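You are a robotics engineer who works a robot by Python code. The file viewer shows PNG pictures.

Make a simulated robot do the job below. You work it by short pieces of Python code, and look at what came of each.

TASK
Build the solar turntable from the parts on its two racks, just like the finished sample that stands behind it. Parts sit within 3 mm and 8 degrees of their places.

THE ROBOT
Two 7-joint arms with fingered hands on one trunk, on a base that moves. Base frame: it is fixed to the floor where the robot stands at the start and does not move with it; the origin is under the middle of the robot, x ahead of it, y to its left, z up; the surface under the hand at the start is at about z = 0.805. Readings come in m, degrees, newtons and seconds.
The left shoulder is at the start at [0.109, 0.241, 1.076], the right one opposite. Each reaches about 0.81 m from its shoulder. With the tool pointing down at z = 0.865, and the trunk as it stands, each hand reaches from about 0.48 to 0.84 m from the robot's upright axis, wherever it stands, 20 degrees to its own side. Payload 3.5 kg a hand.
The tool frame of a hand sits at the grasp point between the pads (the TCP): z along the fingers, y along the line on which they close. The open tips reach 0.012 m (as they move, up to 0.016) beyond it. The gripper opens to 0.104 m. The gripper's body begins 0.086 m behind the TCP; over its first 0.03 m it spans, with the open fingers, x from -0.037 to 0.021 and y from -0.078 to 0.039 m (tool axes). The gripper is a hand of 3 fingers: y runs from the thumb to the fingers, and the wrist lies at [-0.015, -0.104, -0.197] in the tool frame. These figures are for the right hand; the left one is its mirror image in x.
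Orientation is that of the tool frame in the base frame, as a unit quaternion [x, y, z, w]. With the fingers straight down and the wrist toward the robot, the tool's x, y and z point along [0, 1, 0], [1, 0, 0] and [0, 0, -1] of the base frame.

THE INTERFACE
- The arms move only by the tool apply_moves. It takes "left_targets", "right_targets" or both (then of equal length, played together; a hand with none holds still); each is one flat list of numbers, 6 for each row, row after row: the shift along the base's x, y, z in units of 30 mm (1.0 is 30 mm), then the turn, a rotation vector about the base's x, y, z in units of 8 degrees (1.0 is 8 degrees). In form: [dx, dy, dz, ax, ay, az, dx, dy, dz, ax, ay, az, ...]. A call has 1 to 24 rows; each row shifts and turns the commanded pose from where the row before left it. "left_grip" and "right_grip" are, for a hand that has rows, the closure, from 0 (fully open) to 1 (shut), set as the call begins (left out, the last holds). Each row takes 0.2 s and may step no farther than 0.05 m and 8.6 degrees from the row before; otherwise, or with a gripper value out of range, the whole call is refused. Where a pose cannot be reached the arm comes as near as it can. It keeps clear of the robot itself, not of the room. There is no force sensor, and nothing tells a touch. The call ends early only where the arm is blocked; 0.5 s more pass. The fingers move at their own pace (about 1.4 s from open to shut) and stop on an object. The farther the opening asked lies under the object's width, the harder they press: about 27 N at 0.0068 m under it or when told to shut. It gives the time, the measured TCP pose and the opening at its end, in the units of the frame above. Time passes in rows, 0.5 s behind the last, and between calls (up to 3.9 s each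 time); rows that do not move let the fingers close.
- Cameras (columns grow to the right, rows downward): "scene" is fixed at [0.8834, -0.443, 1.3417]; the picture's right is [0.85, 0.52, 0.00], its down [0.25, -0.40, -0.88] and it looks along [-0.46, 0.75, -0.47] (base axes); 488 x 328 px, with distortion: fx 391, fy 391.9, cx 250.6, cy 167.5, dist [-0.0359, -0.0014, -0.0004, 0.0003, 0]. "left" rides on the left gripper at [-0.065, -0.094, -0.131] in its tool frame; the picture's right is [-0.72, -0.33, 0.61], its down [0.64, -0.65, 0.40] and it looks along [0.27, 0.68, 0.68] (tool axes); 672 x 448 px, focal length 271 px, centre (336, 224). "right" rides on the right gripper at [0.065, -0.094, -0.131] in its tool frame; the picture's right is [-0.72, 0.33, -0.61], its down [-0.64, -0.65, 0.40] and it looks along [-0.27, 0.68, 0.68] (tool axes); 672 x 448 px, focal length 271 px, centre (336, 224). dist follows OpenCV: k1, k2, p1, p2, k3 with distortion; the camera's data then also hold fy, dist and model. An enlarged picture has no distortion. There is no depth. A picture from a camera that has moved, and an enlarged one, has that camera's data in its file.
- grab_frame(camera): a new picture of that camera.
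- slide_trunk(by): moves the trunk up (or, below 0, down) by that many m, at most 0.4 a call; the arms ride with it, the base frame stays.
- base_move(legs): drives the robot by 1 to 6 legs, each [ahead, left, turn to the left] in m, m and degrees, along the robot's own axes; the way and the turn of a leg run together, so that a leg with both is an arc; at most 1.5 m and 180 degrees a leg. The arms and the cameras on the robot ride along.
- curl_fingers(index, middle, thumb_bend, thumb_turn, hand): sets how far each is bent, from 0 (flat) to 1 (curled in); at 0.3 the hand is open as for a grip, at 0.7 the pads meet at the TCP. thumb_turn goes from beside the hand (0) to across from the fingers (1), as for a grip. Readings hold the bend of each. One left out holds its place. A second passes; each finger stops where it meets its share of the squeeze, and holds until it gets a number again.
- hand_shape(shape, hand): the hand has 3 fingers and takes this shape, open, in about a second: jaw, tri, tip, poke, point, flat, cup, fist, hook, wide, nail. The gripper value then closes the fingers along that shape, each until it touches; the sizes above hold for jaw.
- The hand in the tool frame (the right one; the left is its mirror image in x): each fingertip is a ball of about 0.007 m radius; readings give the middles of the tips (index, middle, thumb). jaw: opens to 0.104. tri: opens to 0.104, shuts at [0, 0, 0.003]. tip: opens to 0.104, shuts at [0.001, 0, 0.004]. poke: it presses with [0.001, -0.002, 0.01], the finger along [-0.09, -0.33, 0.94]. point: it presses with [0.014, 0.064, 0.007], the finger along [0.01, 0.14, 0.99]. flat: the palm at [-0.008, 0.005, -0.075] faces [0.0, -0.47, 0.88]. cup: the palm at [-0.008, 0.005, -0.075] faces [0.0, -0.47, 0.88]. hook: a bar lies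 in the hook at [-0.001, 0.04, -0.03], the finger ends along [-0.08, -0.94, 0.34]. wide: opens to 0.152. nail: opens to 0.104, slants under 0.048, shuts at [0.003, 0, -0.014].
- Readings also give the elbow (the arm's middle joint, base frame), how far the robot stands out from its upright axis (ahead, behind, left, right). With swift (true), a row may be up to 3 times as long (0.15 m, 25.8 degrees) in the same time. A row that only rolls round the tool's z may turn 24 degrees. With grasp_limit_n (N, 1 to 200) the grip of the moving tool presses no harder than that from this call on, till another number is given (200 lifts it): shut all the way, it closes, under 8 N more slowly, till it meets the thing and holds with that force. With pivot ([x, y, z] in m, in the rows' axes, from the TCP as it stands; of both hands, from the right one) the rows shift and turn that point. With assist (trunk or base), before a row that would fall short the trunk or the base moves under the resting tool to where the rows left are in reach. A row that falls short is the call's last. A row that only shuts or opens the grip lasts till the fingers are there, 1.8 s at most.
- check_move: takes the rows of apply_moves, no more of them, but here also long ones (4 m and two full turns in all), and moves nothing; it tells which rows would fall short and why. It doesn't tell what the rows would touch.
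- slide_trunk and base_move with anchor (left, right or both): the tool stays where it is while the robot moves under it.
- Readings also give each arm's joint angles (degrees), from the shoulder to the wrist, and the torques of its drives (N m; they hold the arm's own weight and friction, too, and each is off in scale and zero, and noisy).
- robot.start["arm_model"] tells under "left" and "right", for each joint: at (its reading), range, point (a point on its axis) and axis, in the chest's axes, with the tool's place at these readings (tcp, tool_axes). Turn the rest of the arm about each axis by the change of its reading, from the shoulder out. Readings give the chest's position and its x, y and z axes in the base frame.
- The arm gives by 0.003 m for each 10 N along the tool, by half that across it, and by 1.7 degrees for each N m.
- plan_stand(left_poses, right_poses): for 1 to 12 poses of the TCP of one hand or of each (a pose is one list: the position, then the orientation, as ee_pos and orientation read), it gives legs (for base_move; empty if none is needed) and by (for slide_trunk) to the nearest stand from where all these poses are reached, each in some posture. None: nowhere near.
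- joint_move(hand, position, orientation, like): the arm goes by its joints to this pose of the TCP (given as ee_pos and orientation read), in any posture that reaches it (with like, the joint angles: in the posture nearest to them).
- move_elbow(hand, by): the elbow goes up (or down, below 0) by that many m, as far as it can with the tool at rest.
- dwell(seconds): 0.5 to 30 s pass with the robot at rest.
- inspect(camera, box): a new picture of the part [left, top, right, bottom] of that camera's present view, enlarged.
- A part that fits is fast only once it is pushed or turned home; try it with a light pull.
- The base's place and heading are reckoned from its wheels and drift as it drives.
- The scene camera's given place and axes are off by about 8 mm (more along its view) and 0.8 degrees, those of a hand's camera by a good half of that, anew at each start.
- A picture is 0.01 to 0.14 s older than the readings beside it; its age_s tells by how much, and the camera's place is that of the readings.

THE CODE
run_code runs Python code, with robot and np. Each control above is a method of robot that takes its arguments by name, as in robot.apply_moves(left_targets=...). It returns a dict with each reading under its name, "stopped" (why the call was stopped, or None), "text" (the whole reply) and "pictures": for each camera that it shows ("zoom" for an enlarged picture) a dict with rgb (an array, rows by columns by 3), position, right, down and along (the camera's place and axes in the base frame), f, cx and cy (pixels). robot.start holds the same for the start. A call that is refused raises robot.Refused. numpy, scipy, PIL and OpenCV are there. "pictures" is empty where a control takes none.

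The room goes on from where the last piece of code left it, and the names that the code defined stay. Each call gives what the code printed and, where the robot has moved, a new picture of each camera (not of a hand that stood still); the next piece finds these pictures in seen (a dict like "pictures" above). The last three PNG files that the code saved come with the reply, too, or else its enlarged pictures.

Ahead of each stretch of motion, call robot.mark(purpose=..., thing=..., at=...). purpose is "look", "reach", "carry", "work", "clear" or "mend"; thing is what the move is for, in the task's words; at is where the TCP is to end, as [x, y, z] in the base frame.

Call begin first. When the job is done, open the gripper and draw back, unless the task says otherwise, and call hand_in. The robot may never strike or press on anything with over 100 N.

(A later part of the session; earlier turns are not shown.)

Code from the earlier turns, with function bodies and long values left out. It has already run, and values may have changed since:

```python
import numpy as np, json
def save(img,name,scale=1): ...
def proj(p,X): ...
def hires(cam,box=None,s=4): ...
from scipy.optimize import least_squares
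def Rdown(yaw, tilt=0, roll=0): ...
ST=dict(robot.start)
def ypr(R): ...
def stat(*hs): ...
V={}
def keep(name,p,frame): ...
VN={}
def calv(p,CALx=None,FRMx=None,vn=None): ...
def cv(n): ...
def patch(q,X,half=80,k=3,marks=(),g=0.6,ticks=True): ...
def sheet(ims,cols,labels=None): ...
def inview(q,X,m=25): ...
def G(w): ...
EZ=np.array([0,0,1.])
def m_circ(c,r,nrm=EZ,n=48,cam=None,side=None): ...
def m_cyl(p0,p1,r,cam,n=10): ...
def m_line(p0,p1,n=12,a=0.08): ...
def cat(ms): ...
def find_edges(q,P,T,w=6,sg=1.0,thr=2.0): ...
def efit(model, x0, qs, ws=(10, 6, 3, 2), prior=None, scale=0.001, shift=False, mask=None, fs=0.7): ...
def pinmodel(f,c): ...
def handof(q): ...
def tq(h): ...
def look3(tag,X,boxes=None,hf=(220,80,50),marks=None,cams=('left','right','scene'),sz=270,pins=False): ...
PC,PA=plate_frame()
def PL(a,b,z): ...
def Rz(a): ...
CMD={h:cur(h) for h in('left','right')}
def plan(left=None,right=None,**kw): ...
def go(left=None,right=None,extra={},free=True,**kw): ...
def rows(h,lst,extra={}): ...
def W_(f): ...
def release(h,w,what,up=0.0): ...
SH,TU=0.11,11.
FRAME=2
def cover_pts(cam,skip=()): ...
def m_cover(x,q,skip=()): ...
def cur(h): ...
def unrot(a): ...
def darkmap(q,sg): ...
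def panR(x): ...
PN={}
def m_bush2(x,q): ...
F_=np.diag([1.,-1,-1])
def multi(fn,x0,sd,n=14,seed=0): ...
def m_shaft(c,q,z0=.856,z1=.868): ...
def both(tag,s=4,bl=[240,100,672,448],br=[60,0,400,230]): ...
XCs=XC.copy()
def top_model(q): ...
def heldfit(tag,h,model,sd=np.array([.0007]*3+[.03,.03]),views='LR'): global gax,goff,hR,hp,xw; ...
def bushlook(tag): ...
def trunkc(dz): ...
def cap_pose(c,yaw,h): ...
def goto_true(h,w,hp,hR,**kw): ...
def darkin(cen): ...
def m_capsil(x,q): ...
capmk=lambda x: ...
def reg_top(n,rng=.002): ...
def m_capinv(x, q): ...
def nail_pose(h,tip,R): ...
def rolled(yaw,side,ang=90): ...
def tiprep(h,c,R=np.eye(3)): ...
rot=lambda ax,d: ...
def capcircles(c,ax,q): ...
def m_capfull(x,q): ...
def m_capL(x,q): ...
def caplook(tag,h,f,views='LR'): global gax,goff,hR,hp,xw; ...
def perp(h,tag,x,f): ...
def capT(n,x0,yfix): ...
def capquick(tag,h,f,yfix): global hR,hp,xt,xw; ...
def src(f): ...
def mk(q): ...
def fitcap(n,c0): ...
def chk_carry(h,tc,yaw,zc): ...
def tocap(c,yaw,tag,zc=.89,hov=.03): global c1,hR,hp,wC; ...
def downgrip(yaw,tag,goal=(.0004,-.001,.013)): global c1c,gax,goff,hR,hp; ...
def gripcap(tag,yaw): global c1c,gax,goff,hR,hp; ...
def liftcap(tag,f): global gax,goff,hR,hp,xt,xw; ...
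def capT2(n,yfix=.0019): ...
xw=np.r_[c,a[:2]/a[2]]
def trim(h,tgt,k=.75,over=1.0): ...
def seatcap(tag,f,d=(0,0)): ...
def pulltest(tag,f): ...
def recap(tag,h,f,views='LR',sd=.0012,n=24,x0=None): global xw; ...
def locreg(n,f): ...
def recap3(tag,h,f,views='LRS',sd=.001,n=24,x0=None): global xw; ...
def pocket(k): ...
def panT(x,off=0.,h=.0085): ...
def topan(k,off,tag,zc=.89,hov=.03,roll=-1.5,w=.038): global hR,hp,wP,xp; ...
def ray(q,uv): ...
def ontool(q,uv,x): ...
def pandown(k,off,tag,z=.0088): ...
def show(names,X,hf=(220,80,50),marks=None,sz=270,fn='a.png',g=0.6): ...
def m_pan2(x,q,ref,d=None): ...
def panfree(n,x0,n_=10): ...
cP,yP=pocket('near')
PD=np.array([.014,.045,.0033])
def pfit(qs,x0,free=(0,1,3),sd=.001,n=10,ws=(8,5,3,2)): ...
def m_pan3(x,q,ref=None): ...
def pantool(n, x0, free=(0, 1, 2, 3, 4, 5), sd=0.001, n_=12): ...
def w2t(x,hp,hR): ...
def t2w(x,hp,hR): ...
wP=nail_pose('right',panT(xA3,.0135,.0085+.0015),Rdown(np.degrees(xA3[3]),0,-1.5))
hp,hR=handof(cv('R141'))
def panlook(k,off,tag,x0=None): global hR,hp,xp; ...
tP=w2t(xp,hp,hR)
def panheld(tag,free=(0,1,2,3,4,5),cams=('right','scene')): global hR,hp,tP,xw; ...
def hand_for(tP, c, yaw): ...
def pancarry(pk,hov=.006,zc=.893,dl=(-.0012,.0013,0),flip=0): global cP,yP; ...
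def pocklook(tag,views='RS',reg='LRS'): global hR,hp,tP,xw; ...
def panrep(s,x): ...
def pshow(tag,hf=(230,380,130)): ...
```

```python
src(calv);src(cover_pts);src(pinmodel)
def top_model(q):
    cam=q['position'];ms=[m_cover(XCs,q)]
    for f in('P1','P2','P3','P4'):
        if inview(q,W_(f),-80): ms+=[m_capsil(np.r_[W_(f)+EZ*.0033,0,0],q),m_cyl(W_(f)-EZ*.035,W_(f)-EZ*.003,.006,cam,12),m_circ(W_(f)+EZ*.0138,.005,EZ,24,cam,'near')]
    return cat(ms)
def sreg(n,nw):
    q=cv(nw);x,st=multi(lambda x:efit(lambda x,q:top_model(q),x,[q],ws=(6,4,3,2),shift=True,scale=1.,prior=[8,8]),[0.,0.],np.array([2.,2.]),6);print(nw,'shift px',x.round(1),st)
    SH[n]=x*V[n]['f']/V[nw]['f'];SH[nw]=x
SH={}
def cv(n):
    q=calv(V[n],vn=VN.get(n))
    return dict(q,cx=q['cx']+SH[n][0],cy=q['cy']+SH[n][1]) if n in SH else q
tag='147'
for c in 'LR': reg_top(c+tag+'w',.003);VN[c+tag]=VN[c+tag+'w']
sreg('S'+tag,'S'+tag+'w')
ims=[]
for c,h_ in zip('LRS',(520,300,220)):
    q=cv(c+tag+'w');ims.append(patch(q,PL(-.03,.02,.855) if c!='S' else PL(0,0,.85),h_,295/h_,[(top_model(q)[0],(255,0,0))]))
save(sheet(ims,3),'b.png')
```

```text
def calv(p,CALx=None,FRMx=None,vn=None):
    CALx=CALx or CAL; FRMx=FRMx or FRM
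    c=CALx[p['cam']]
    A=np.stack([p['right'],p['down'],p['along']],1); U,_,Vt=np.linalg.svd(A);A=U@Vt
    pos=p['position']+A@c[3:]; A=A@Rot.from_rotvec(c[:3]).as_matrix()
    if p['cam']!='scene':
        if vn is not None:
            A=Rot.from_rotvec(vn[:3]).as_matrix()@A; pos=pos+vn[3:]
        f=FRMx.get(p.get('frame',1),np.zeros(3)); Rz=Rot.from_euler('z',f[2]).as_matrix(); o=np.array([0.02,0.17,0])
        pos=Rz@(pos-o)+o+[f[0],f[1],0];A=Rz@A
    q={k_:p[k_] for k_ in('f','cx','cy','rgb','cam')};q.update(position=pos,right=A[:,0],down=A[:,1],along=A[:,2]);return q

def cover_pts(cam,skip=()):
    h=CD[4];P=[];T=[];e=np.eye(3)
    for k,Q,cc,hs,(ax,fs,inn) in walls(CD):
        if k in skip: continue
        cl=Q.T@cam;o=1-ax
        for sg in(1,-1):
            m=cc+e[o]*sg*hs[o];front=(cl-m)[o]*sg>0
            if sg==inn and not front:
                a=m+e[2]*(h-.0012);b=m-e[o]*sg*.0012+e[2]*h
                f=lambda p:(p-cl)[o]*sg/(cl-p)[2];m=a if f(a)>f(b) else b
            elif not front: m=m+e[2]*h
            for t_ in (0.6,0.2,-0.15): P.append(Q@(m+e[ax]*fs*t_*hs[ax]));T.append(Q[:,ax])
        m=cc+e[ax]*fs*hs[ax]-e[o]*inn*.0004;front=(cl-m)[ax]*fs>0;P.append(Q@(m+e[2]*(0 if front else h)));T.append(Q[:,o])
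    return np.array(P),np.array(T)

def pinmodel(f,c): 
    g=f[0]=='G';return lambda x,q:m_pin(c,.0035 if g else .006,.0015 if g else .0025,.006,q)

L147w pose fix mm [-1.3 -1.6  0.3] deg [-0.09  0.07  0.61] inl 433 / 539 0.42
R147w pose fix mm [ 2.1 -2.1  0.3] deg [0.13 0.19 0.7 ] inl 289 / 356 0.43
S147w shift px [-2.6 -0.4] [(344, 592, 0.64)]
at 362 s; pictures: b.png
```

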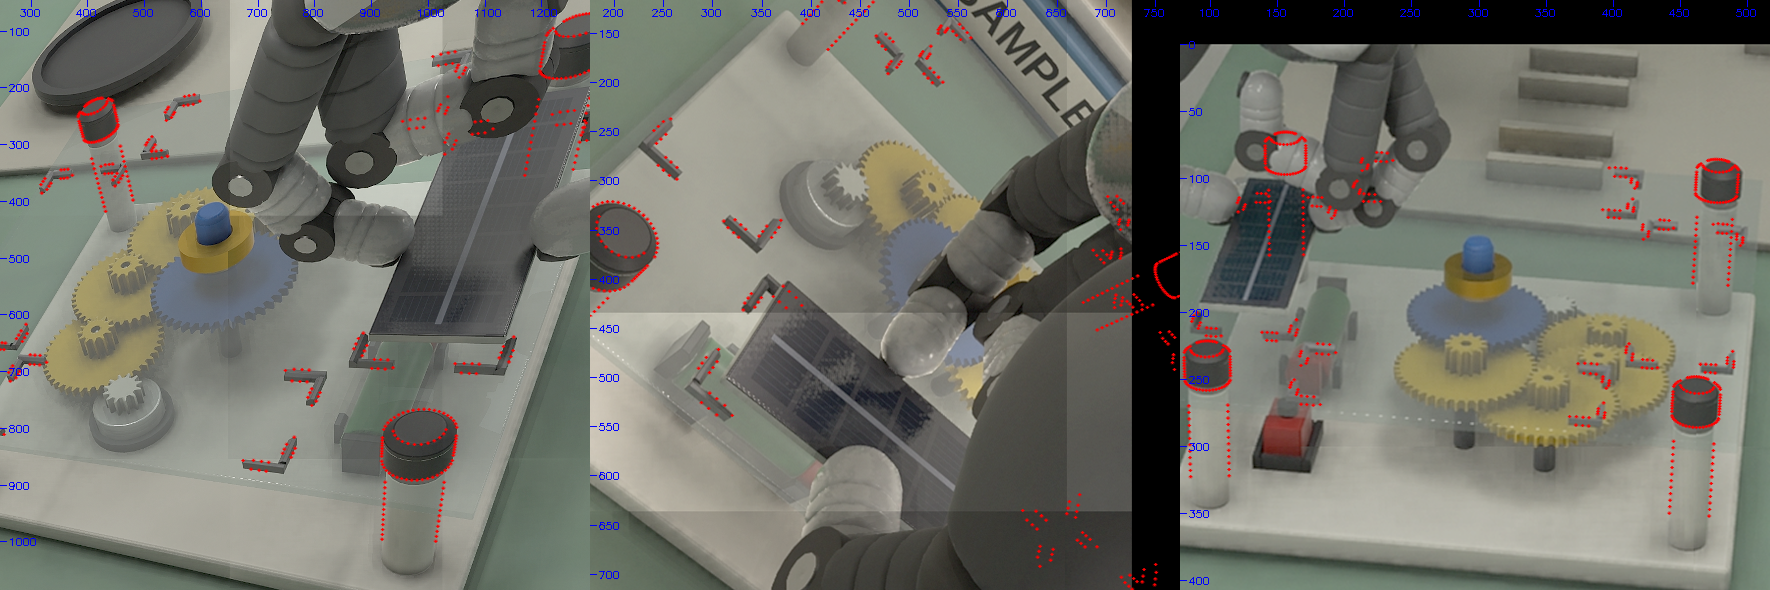

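```python
SV={}
def scam(q,x):
    Q=Rz(np.degrees(x[2]));return dict(q,position=Q@(q['position']-PC)+PC+[x[0],x[1],0],**{k:Q@q[k] for k in('right','down','along')})
def cv(n):
    q=calv(V[n],vn=VN.get(n));return scam(q,SV[n]) if n in SV else q
SVl=np.zeros(3)
def sreg(n,nw):
    global SVl
    q0=calv(V[nw]);x=SVl.copy()
    for w in(6,4,3,2):
        q=scam(q0,x);P,T=top_model(q);e,nn,wt=find_edges(q,P,T,w)
        f=lambda x:((proj(scam(q0,x),P)-e)*nn).sum(1)*wt
        x=least_squares(f,x,loss='cauchy',f_scale=max(.7,w/4),x_scale=[1e-3,1e-3,.01]).x
    r=f(x);g=(wt>.5)&(abs(r)<1);print(nw,'mm',(x[:2]*1000).round(2),'deg',np.degrees(x[2]).round(2),g.sum(),len(g),np.sqrt((r[g]**2).mean()).round(2));SV[n]=SV[nw]=SVl=x
sreg('S147','S147w')
def pocklook(tag,views='LRS',new=True):
    global hp,hR,xw,tP
    if new:
        ns=look3(tag,cP+EZ*.004,boxes={'right':(110,110),'scene':(40,34),'left':(84,74)})
        for cam,c in(('right','R'),('left','L')):
            q=cv(c+tag);k=271.2/q['f'];P=np.array([PL(a,b,z) for a in(-.09,.09) for b in(-.09,.09) for z in(.81,.865)]);P=P[(P-q['position'])@q['along']>.02]
            uv=(proj(q,P)-[q['cx'],q['cy']])*k+[336,224];l,t=np.clip(uv.min(0),0,[672,448]);r,b=np.clip(uv.max(0),0,[672,448])
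            if cam=='right': r=min(r,420)
            keep(c+tag+'w',hires(cam,[int(l),int(t),int(r),int(b)],3 if cam=='right' else 5),FRAME);reg_top(c+tag+'w',.003);VN[c+tag]=VN[c+tag+'w']
        keep('S'+tag+'w',hires('scene',[225,140,320,215],6),FRAME);sreg('S'+tag,'S'+tag+'w')
    hp,hR=handof(cv('R'+tag));x0=t2w(tP,hp,hR);panrep('by hand',x0)
    xw,st=pfit([cv(c+tag) for c in views],x0,(0,1,2,3,4,5),sd=.0006,n=10,ws=(8,5,3,2));panrep('fit '+str(st),xw);t=w2t(xw,hp,hR)
    print('in tool',(t[:3]*1000).round(1),np.degrees(t[3:]).round(1),'change',((t-tP)[:3]*1000).round(1),np.degrees((t-tP)[3:]).round(1),ST['right_width'],tq('right'));tP=t
    print('hand-cmd',((hp-CMD['right'][0])*1000).round(1))
    pshow(tag)
pocklook('147',new=False)
```

```text
S147w mm [ 0.59 -0.31] deg 0.65 455 592 0.48
by hand across/along/up mm [-0.88 -0.44  7.1 ] yaw 0.19 slopes deg [1.1 1. ]
fit [(132, 228, 0.49), (100, 228, 0.59), (184, 228, 0.47)] across/along/up mm [-0.62 -0.59  6.74] yaw 0.58 slopes deg [0.4 0.8]
in tool [-11.9   1.    6.8] [-90.2   0.3  -0.1] change [-0.2 -0.3 -0.4] [ 0.4 -0.3  0.7] 0.0204 [ 5.53  1.01  0.84  5.61 -0.29  0.67 -0.05]
hand-cmd [ 0.9 -2.1  0.5]
at 362 s; pictures: a.png
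```

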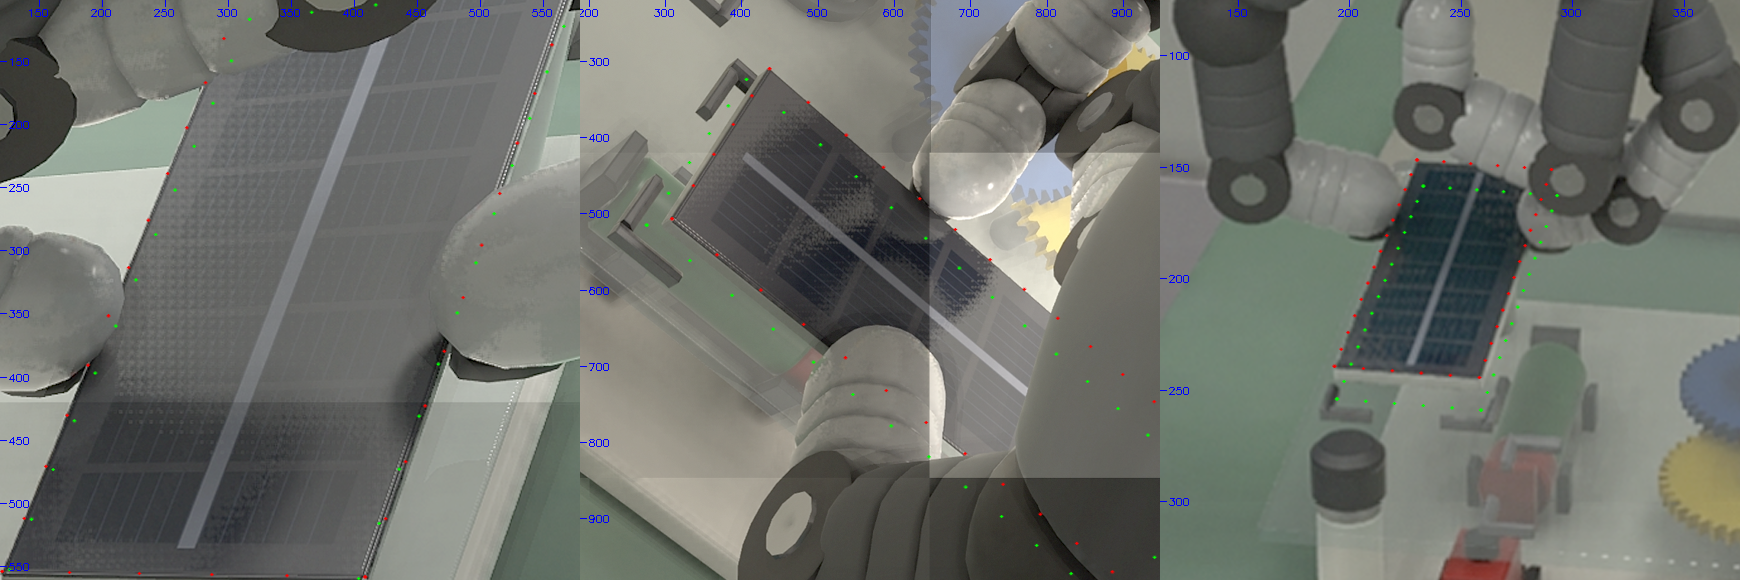

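```python
def pantrim(h,flip=0,over=1.2,mid=None,**kw):
    p0,R0=CMD['right'];yw=np.degrees(xw[3]);yt=yw-((yw-yP+90)%180-90)
    p1,R1=hand_for(tP,cP+EZ*(PD[2]+h),yt);d=(p1-hp)*[over,over,1];R=R1@hR.T@R0
    ws=[(p0+d,R)] if mid is None else [(p0+d*[1,1,mid],R),(p0+d,R)]
    k=dict(acc=.002,v=.002,vend=.0015,free=False);k.update(kw);return go(right=ws,**k)
pantrim(-.0003,mid=.4)
pocklook('148')
```

```text
right 4 rows; err mm [ 1.3 -1.4  0.7] deg [ 0.39  0.18 -0.25] w 0.0204 elbow uv [ 0.178 -0.021  0.964] tq [5.21, 0.99, 0.48, 4.85]
R148w pose fix mm [ 1.  -2.5  0.6] deg [0.15 0.11 0.69] inl 253 / 329 0.42
L148w pose fix mm [-0.3 -0.9  0.5] deg [-0.12  0.18  0.47] inl 366 / 510 0.56
S148w mm [ 0.48 -0.26] deg 0.59 420 592 0.5
by hand across/along/up mm [ 0.57 -0.41 -0.37] yaw -0.21 slopes deg [-0. -0.]
fit [(147, 228, 0.56), (41, 228, 0.58), (177, 228, 0.56)] across/along/up mm [ 0.79 -0.19 -0.11] yaw -0.35 slopes deg [-1.1 -0.2]
in tool [-11.7   0.8   7. ] [-90.4   0.1   0.9] change [ 0.2 -0.2  0.3] [-0.1 -0.2  1.1] 0.0204 [ 5.21  0.99  0.48  4.85 -0.32  0.52 -0.09]
hand-cmd [ 1.5 -2.5  0.5]
at 363 s; pictures: scene, right, a.png
```

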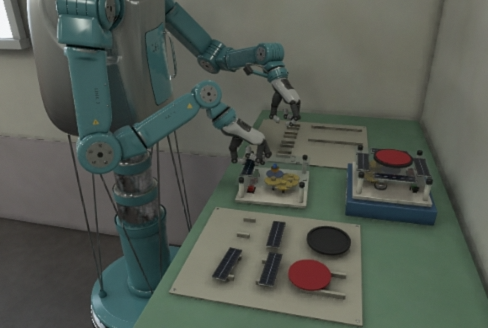

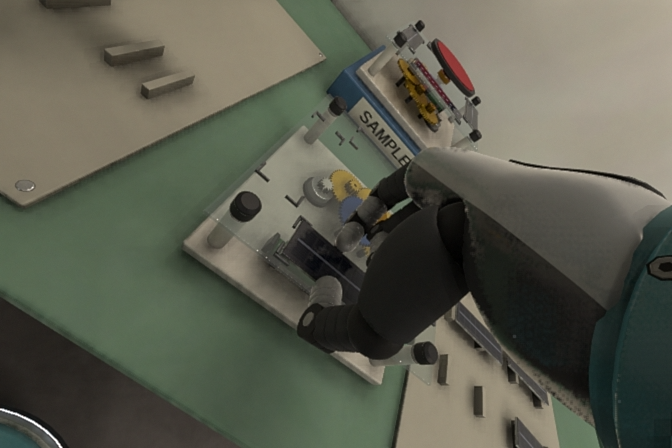

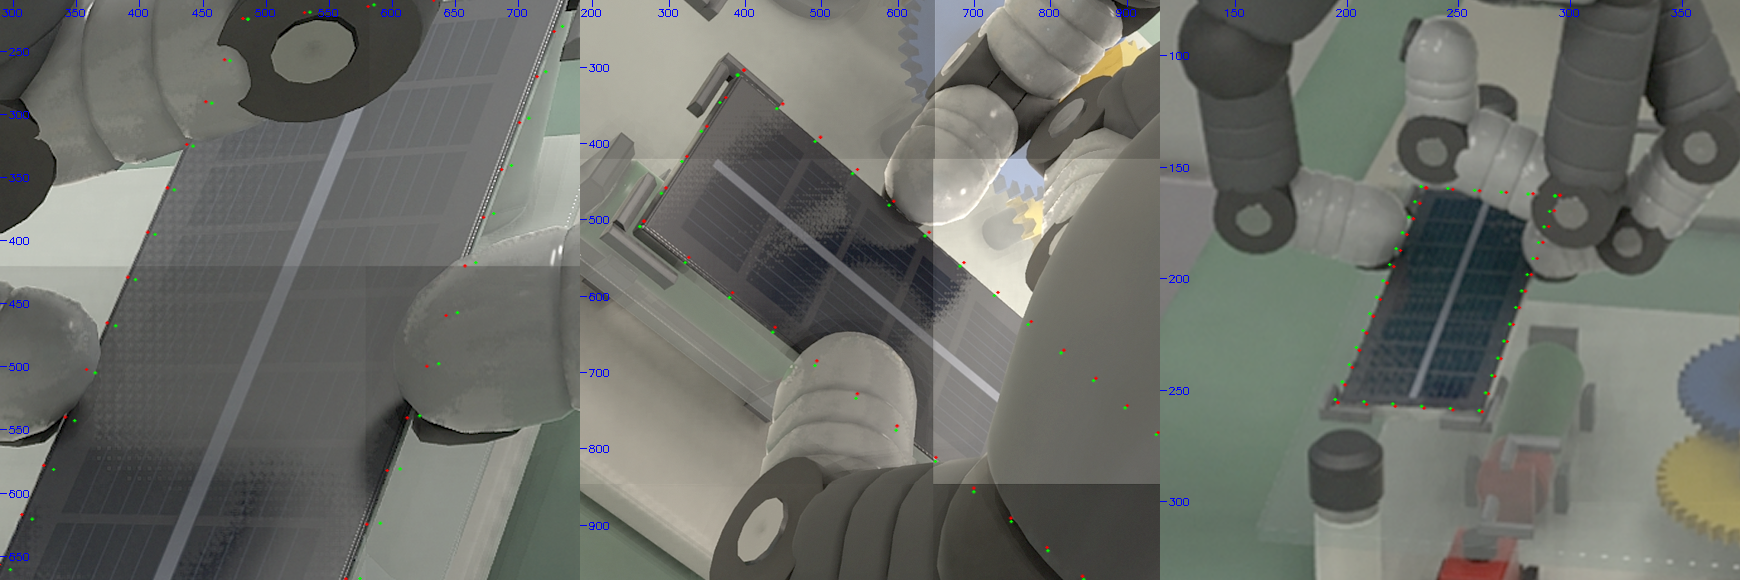

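```python
robot.mark(purpose='work',thing='solar panel',at=list(map(float,cur('right')[0]-[0,0,.001])))
d=Rz(yP)@[-.0004,0,0]
rows('right',[(d[0],d[1],-.0018),(0,0,-.0018),(0,0,-.0016)])
pocklook('149')
```

```text
R149w pose fix mm [ 2.4 -2.4  1.4] deg [0.04 0.1  0.74] inl 257 / 320 0.46
L149w pose fix mm [-0.6 -1.1  0.3] deg [-0.06  0.05  0.54] inl 394 / 547 0.51
S149w mm [ 0.48 -0.18] deg 0.56 426 592 0.5
by hand across/along/up mm [ 0.66 -0.12 -0.75] yaw -0.36 slopes deg [-1.4 -0.3]
fit [(143, 228, 0.62), (97, 228, 0.41), (171, 228, 0.45)] across/along/up mm [ 0.71 -0.4  -0.65] yaw -0.17 slopes deg [-0.2  0.2]
in tool [-12.    0.7   7.1] [-90.2   0.5  -0.2] change [-0.3 -0.1  0.1] [ 0.2  0.4 -1.2] 0.0212 [ 2.77  1.42 -0.11  0.39  0.16  0.09 -0.09]
hand-cmd [ 1.8 -2.3  5. ]
at 364 s; pictures: scene, a.png
```

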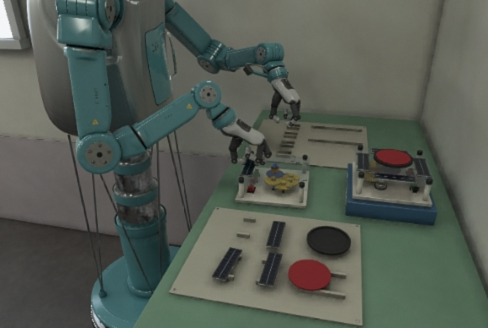

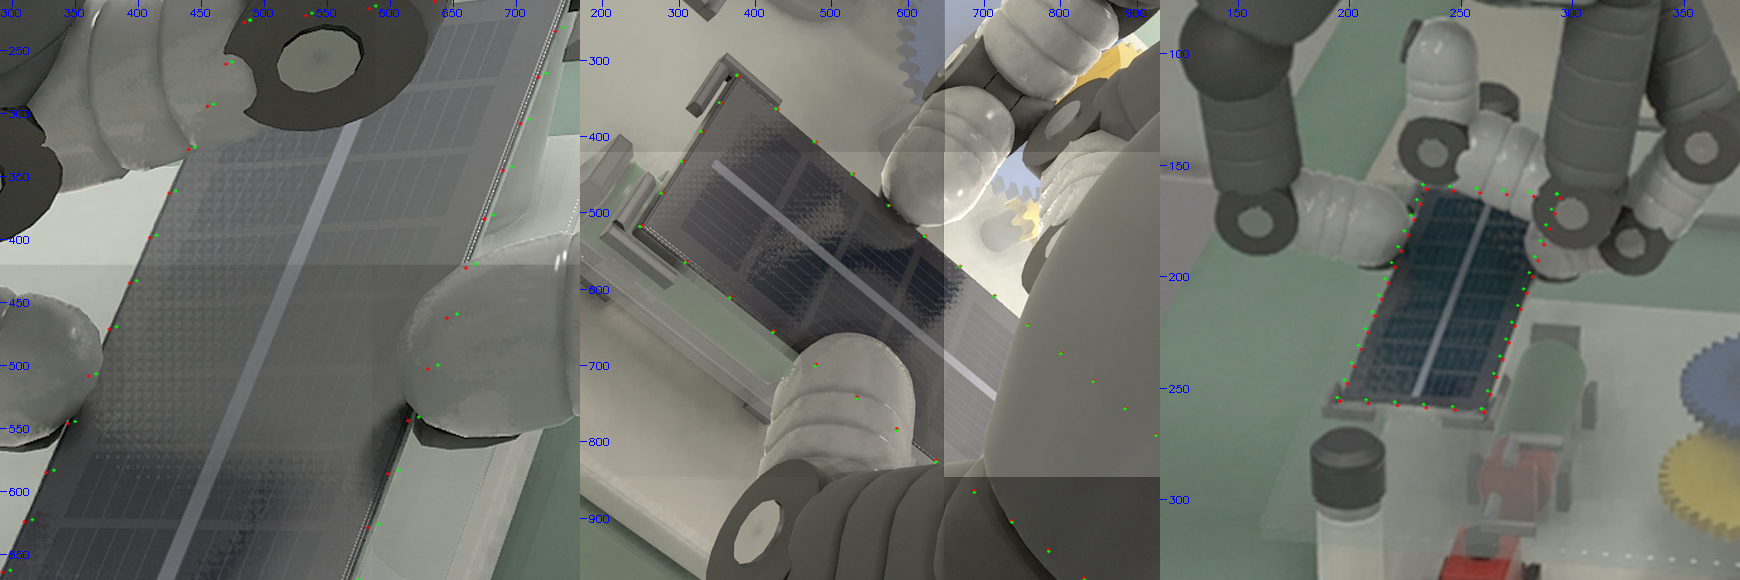

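```python
rows('right',[(0,0,.003),(0,0,.0022),(0,0,.0014)])
pocklook('150')
```

```text
R150w pose fix mm [ 1.4 -2.4  0.6] deg [ 0.11 -0.02  0.69] inl 266 / 331 0.43
L150w pose fix mm [-0.8 -1.1 -0.1] deg [-0.11 -0.01  0.54] inl 403 / 547 0.46
S150w mm [ 0.47 -0.2 ] deg 0.57 424 592 0.5
by hand across/along/up mm [ 0.09 -0.89  0.72] yaw -0.12 slopes deg [0.1 0.2]
fit [(138, 228, 0.54), (97, 228, 0.49), (181, 228, 0.54)] across/along/up mm [-0.01 -0.81  0.28] yaw -0.2 slopes deg [-1.  -0.7]
in tool [-11.9   0.8   6.7] [-90.2  -0.4   0.9] change [ 0.1  0.1 -0.4] [-0.1 -0.9  1.1] 0.021 [ 6.24  0.42  0.73  6.08 -0.37  0.55 -0.1 ]
hand-cmd [ 1.3 -3.  -0.2]
at 365 s; pictures: scene, a.png
```

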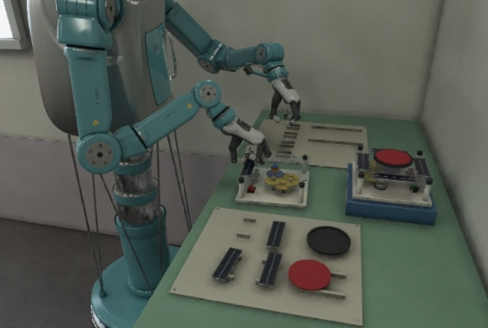

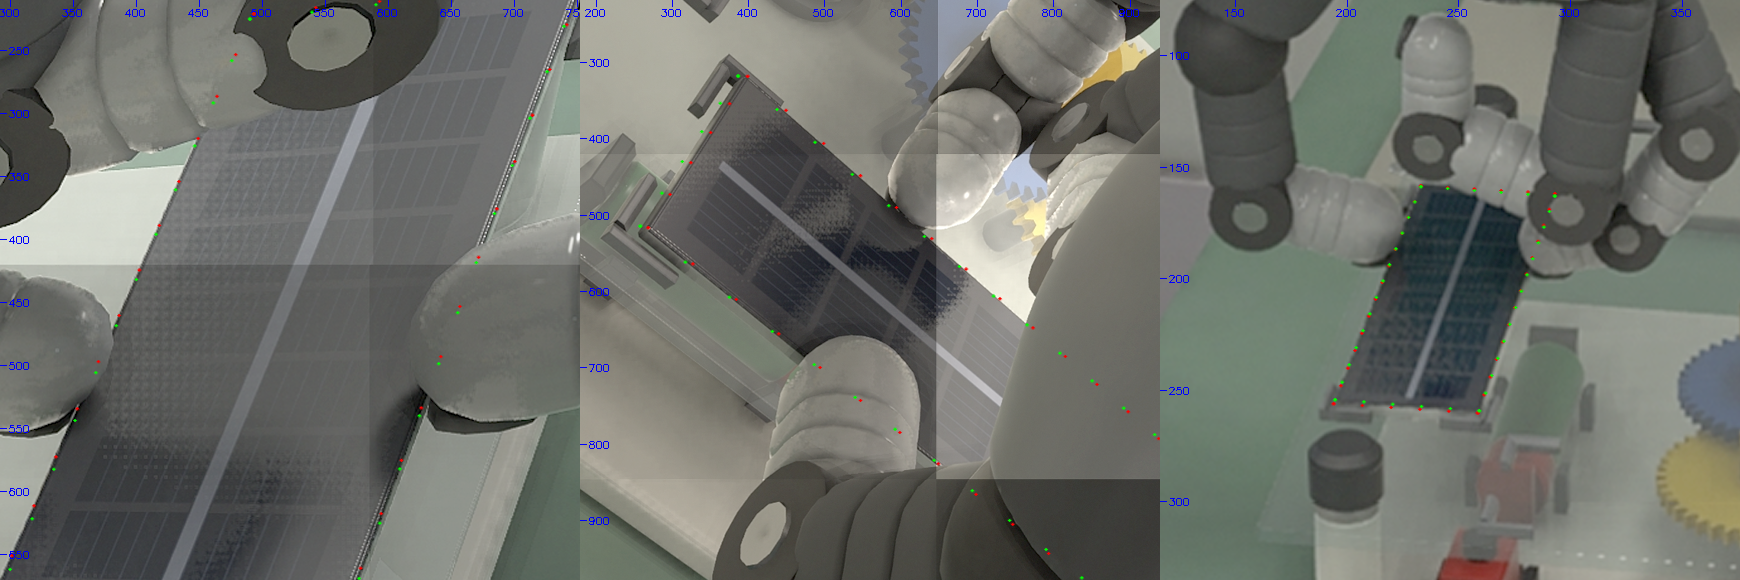

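```python
d=Rz(yP)@[.0001,.0007,0]
rows('right',[(d[0],d[1],-.001),(0,0,-.0012)])
release('right',0.034,'solar panel')
def pancheck(tag):
    global xw
    look3(tag,cP+EZ*.004,boxes={'scene':(40,34),'left':(84,74)},cams=('left','scene'))
    keep('L'+tag+'w',hires('left',[330,20,620,260],5),FRAME);reg_top('L'+tag+'w',.003);VN['L'+tag]=VN['L'+tag+'w']
    keep('S'+tag+'w',hires('scene',[225,140,320,215],6),FRAME);sreg('S'+tag,'S'+tag+'w')
    xw,st=pfit([cv(c+tag) for c in 'LS'],np.r_[cP+EZ*PD[2],np.radians(yP),0,0],(0,1,2,3,4,5),sd=.0005,n=8,ws=(6,4,3,2));panrep('released '+str(st),xw)
    save(sheet([patch(cv(c+tag),cP+EZ*.003,h_,290/h_) for c,h_ in zip('LS',(380,110))],2),'b.png')
pancheck('151')
for k in 'BCD':
    x=PN[k].copy();x[4:]=0;look3('152'+k,x[:3],boxes={'scene':(40,34)},cams=('scene',));y,st=pfit([cv('S152'+k)],x,sd=.001);print(k,x,y,st)
```

```text
L151w pose fix mm [-0.8 -1.   0. ] deg [-0.1  -0.    0.54] inl 402 / 556 0.48
S151w mm [ 0.48 -0.26] deg 0.59 414 592 0.51
released [(163, 228, 0.43), (176, 228, 0.42)] across/along/up mm [ 0.14 -0.2  -0.32] yaw -0.62 slopes deg [ 0.  -0.2]
B [0.5729 0.1507 0.8167 0.3264 0.     0.    ] [0.5728 0.1509 0.8167 0.3276 0.     0.    ] [(226, 228, 0.32)]
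C [0.5355 0.0209 0.8166 0.2009 0.     0.    ] [0.5352 0.0212 0.8166 0.2006 0.     0.    ] [(223, 228, 0.47)]
D [0.6156 0.0513 0.8167 0.2914 0.     0.    ] [0.6154 0.0516 0.8167 0.2913 0.     0.    ] [(227, 228, 0.36)]
at 367 s; pictures: scene, right, b.png
```

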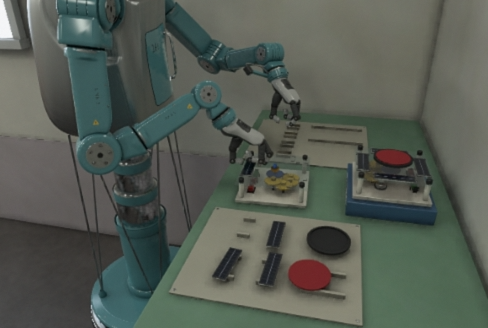

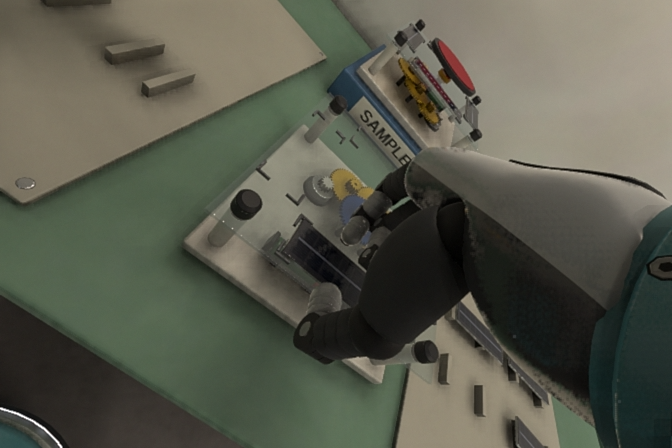

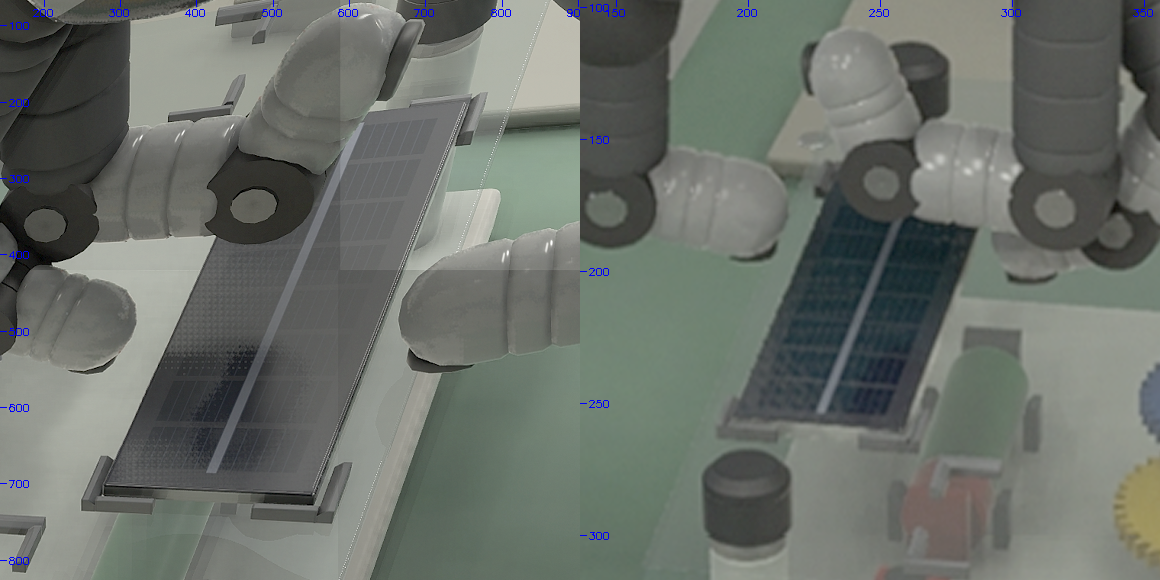

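```python
PD=np.array([.014,.045,.003])
def pan_hand(x,off=0.,top=.0069,roll=-1.0):
    R=Rdown(np.degrees(x[3]),0,roll);return x[:3]+Rz(np.degrees(x[3]))@[0,off,0]-R@[.002,-.001,-top],R
def topan(k,tag,zc=.885,hov=.012,w=.036,dl=(0,.0012,0)):
    global wP
    x=PN[k];x[4:]=0;wP=pan_hand(x);p0,R0=CMD['right'];p1=wP[0]+dl
    ws=[(np.r_[p0[:2],zc],R0),(np.r_[p1[:2],zc-.015],wP[1]),(p1+EZ*hov,wP[1])]
    a,n=plan(right=ws,acc=.012,vend=.004);t=robot.check_move(**unrot(a))['text'];print(n,t.split('\n')[0])
    if 'every row' not in t: return
    robot.mark(purpose='reach',thing='solar panel',at=list(map(float,wP[0])))
    go(right=ws,acc=.012,vend=.004,free=False,extra={'right_grip':G(w)})
    panlook(k,0,tag)
topan('B','153',zc=.893)
```

```text
13 every row is in reach
right 13 rows; err mm [ 0.8 -2.9  0. ] deg [ 0.15  0.19 -0.05] w 0.036 elbow uv [ 0.212 -0.112  1.001] tq [7.38, 5.6, 2.31, 5.28]
panel fit [-0.3 -0.  -0.7] 0.15 [(154, 228, 0.45)]
tips [[24.8, -1.3, 23.7], [-25.6, -0.8, 23.7]] hand-cmd [-0.3 -2.5  0.2] 0.036 [[0.0019, 0.0242, -0.0146], [0.0021, -0.0262, -0.0147]] [ 7.38  5.6   2.31  5.28 -0.23  0.69 -0.07]
hand ypr [18.6  0.1 -0.9] panel yaw 18.8 cmd [0.5746 0.1502 0.8219]
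in tool [ 3.4  0.6 -6. ] top at grip -6.07 hand z - cmd (by panel) 1.0
at 370 s; pictures: scene, right, a.png
```

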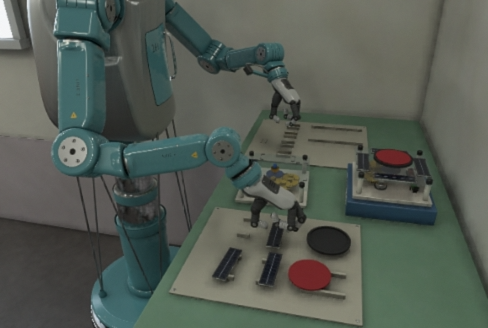

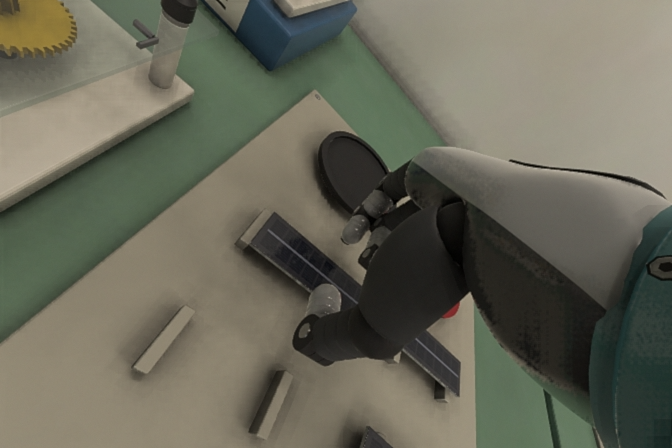

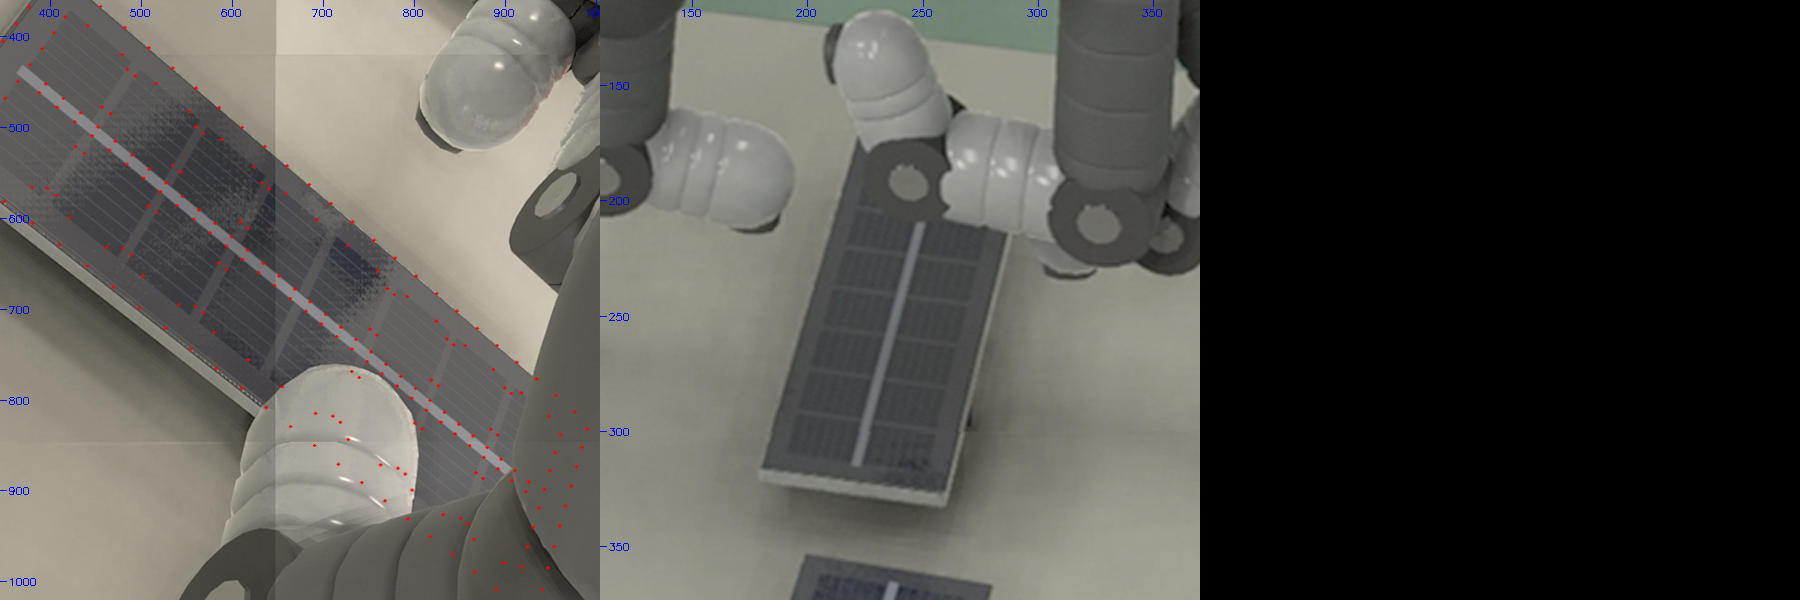

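```python
def pandown(k,tag,top=.0069):
    t=w2t(xp,hp,hR);tg=t[2]-t[4]*(.002-t[0])-t[5]*(-.001-t[1]);tk=tg+(PN[k][2]-xp[2]);dz=-(top-(.6*tg+.4*tk))
    c=hp+hR@[.002,-.001,-top];d=np.r_[(xp[:3]+EZ*.4*(PN[k][2]-xp[2])-c)[:2],dz];p0,R0=CMD['right'];Q=Rz(np.degrees(xp[3])-ypr(hR)[0]);print(d)
    go(right=[(p0+d*[1,1,.3],Q@R0),(p0+d,Q@R0)],acc=.004,vend=.002,free=False)
    panlook(k,0,tag)
pandown('B','154')
```

```text
[-0.      0.0012 -0.0127]
right 4 rows; err mm [ 0.3 -2.3  0.7] deg [ 0.17  0.03 -0.34] w 0.036 elbow uv [ 0.211 -0.107  1.004] tq [7.45, 5.46, 2.2, 4.85]
panel fit [-1.1  0.3 -0.4] 0.08 [(145, 228, 0.44)]
tips [[25.3, -0.9, 10.5], [-25.1, -0.5, 10.5]] hand-cmd [-0.7 -2.8  0. ] 0.036 [[0.0019, 0.0242, -0.0146], [0.0021, -0.0262, -0.0147]] [ 7.45  5.46  2.2   4.85 -0.18  0.69 -0.08]
hand ypr [18.6  0.1 -0.8] panel yaw 18.8 cmd [0.5746 0.1514 0.8092]
in tool [2.8 1.1 7.1] top at grip 7.13 hand z - cmd (by panel) 0.4
at 371 s; pictures: scene, right, a.png
```

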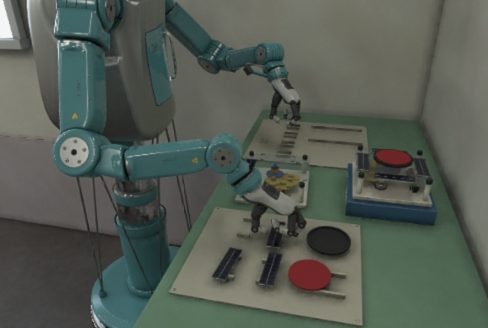

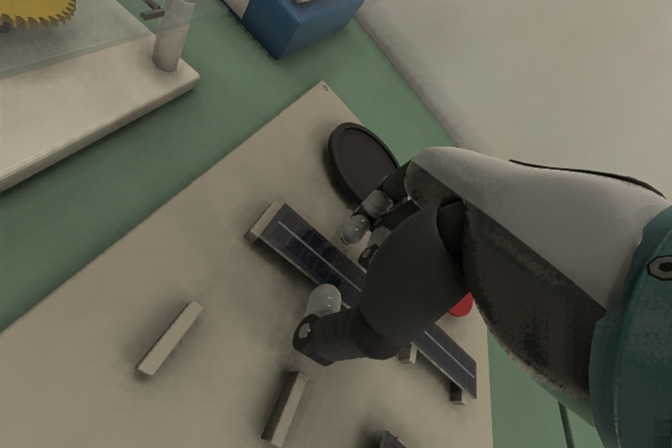

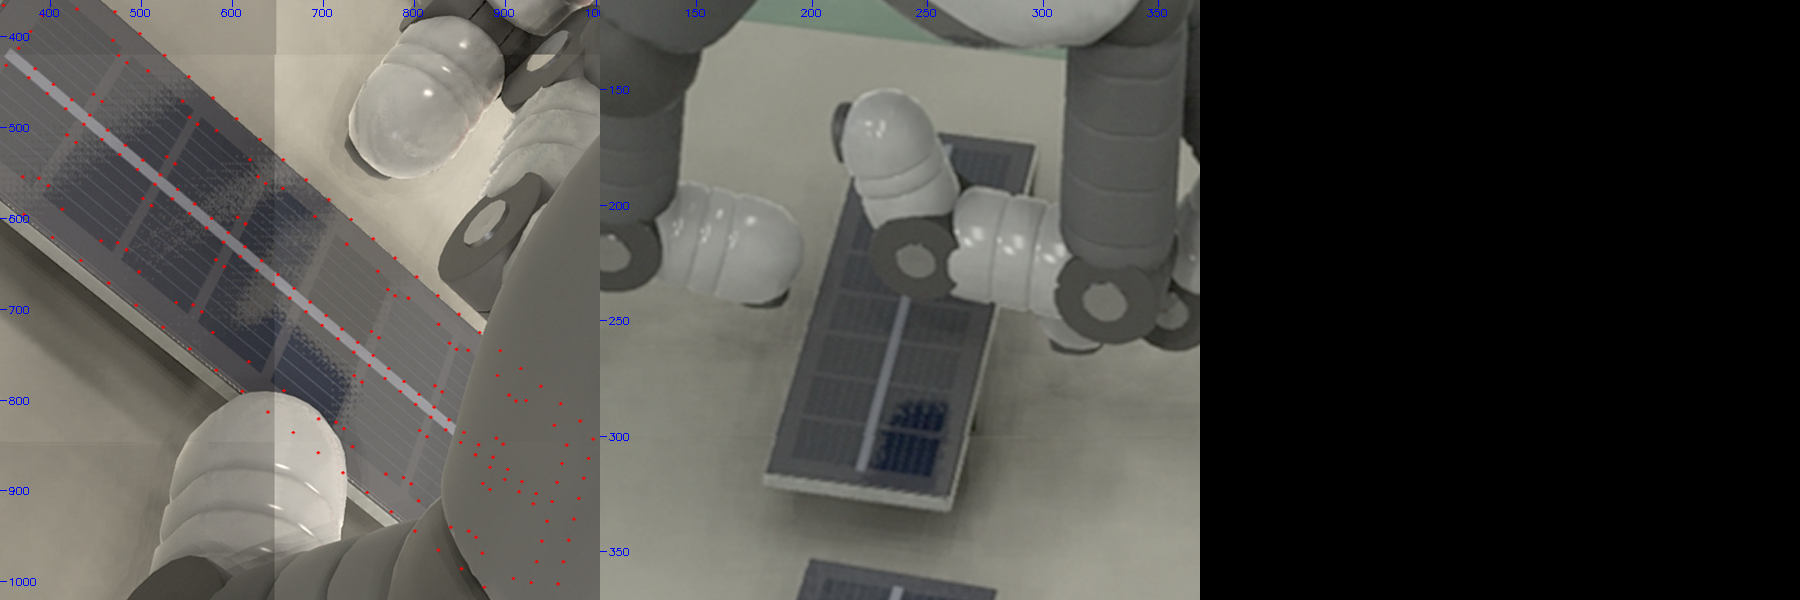

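```python
def pangrip(k,tag,pk):
    global tP
    rows('right',[(0,0,0)],extra={'right_grip':1.0,'grasp_limit_n':10})
    panlook(k,0,tag,xp);tP=w2t(xp,hp,hR)
    if not(.019<ST['right_width']<.0225 and .0059<tP[2]<.0078): print('check grip');return False
    robot.mark(purpose='carry',thing='solar panel',at=list(map(float,pocket(pk)[0])))
    rows('right',[(0,0,.002),(0,0,.004)]);t0=tP.copy()
    panheld(tag+'u');return abs(tP[2]-t0[2])<.0015 and .019<ST['right_width']<.0225
ok=pangrip('B','155','far');print(ok)
```

```text
panel fit [0.6 0.9 0.5] -1.4 [(145, 228, 0.4)]
tips [[17.9, -0.6, 8.6], [-20.6, -0.5, 9.6]] hand-cmd [-0.4 -2.5  0.5] 0.0211 [[0.0021, 0.0173, -0.0128], [0.003, -0.0212, -0.0139]] [ 6.57  5.96  1.88  4.17 -0.07  0.37 -0.09]
hand ypr [18.6  0.2 -0.8] panel yaw 17.4 cmd [0.5746 0.1514 0.8092]
in tool [3.2 0.6 7.3] top at grip 7.23 hand z - cmd (by panel) 0.3
in tool [3.2 0.8 6.5] [-91.4   1.2   0.4] change [-0.   0.2 -0.8] [-0.2  2.   0.5] [(146, 228, 0.43)] 0.0203 [ 6.87  5.45  2.37  5.42 -0.22  0.61 -0.05]
world [0.5709 0.1514 0.8198] [17.2 -1.1  1.7]
True
at 373 s; pictures: scene, right, a.png
```

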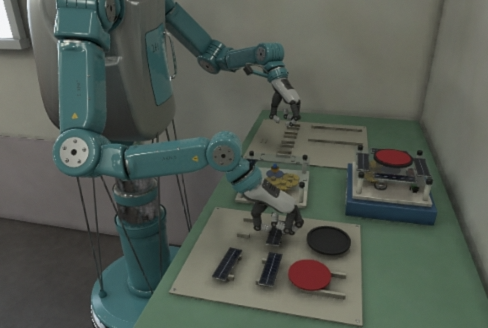

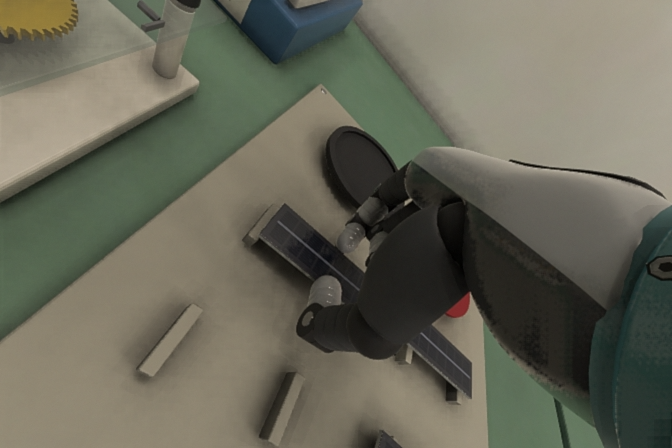

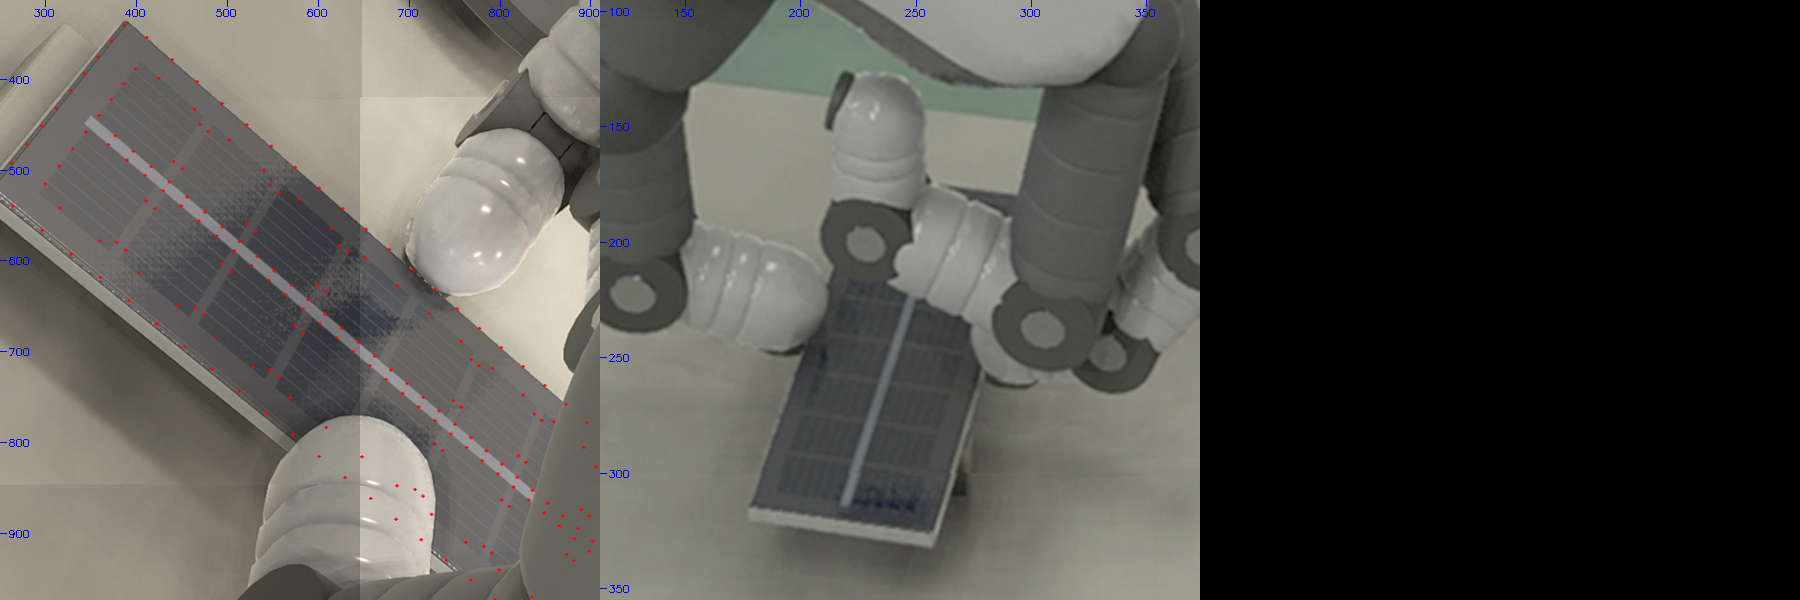

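```python
def unplate(p,R):
    Q=Rz(-np.degrees(SVl[2]));return Q@(p-PC-[SVl[0],SVl[1],0])+PC,Q@R
def pancarry(pk,hov=.006,zc=.89,dl=(-.0005,.002,0),flip=0):
    global cP,yP
    cP,yP=pocket(pk);p1,R1=unplate(*hand_for(tP,cP+EZ*(PD[2]+hov),yP+flip));p1=p1+dl;p0,R0=CMD['right']
    ws=[(np.r_[p0[:2],zc],R0),(np.r_[p1[:2],zc],R1),(p1,R1)];k=dict(acc=.009,vend=.003,blend=.025)
    a,n=plan(right=ws,**k);t=robot.check_move(**unrot(a))['text'];print(n,ypr(R1).round(1),t.split('\n')[0])
    if 'every row' not in t: return False
    robot.mark(purpose='carry',thing='solar panel',at=list(map(float,p1-EZ*hov)))
    go(right=ws,free=False,**k);return True
if pancarry('far',zc=.893): pocklook('156')
```

```text
14 [23.  -0.4  1.2] every row is in reach
right 14 rows; err mm [ 0.5 -1.9 -0.6] deg [-0.02 -0.01 -0.44] w 0.0199 elbow uv [ 0.29  -0.     0.984] tq [9.81, 1.11, 1.22, 6.14]
R156w pose fix mm [-3.  -2.3 -0.7] deg [ 0.73 -1.54  0.29] inl 140 / 171 0.48
L156w pose fix mm [-0.4 -1.  -0.2] deg [-0.14  0.01  0.48] inl 328 / 482 0.51
S156w mm [ 0.44 -0.18] deg 0.65 403 592 0.52
by hand across/along/up mm [ 0.41 -0.01  6.16] yaw -0.65 slopes deg [-1.7 -0.2]
fit [(65, 228, 0.69), (56, 228, 0.64), (119, 228, 0.41)] across/along/up mm [1.46 0.   5.55] yaw 0.49 slopes deg [-3.1  0.7]
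in tool [ 3.2 -0.2  5.8] [-90.2   2.1   1.7] change [-0.  -1.  -0.6] [1.2 0.9 1.4] 0.0199 [ 9.81  1.11  1.22  6.14 -0.35  0.7  -0.05]
hand-cmd [ 1.3 -1.4  0.2]
at 376 s; pictures: scene, right, a.png
```

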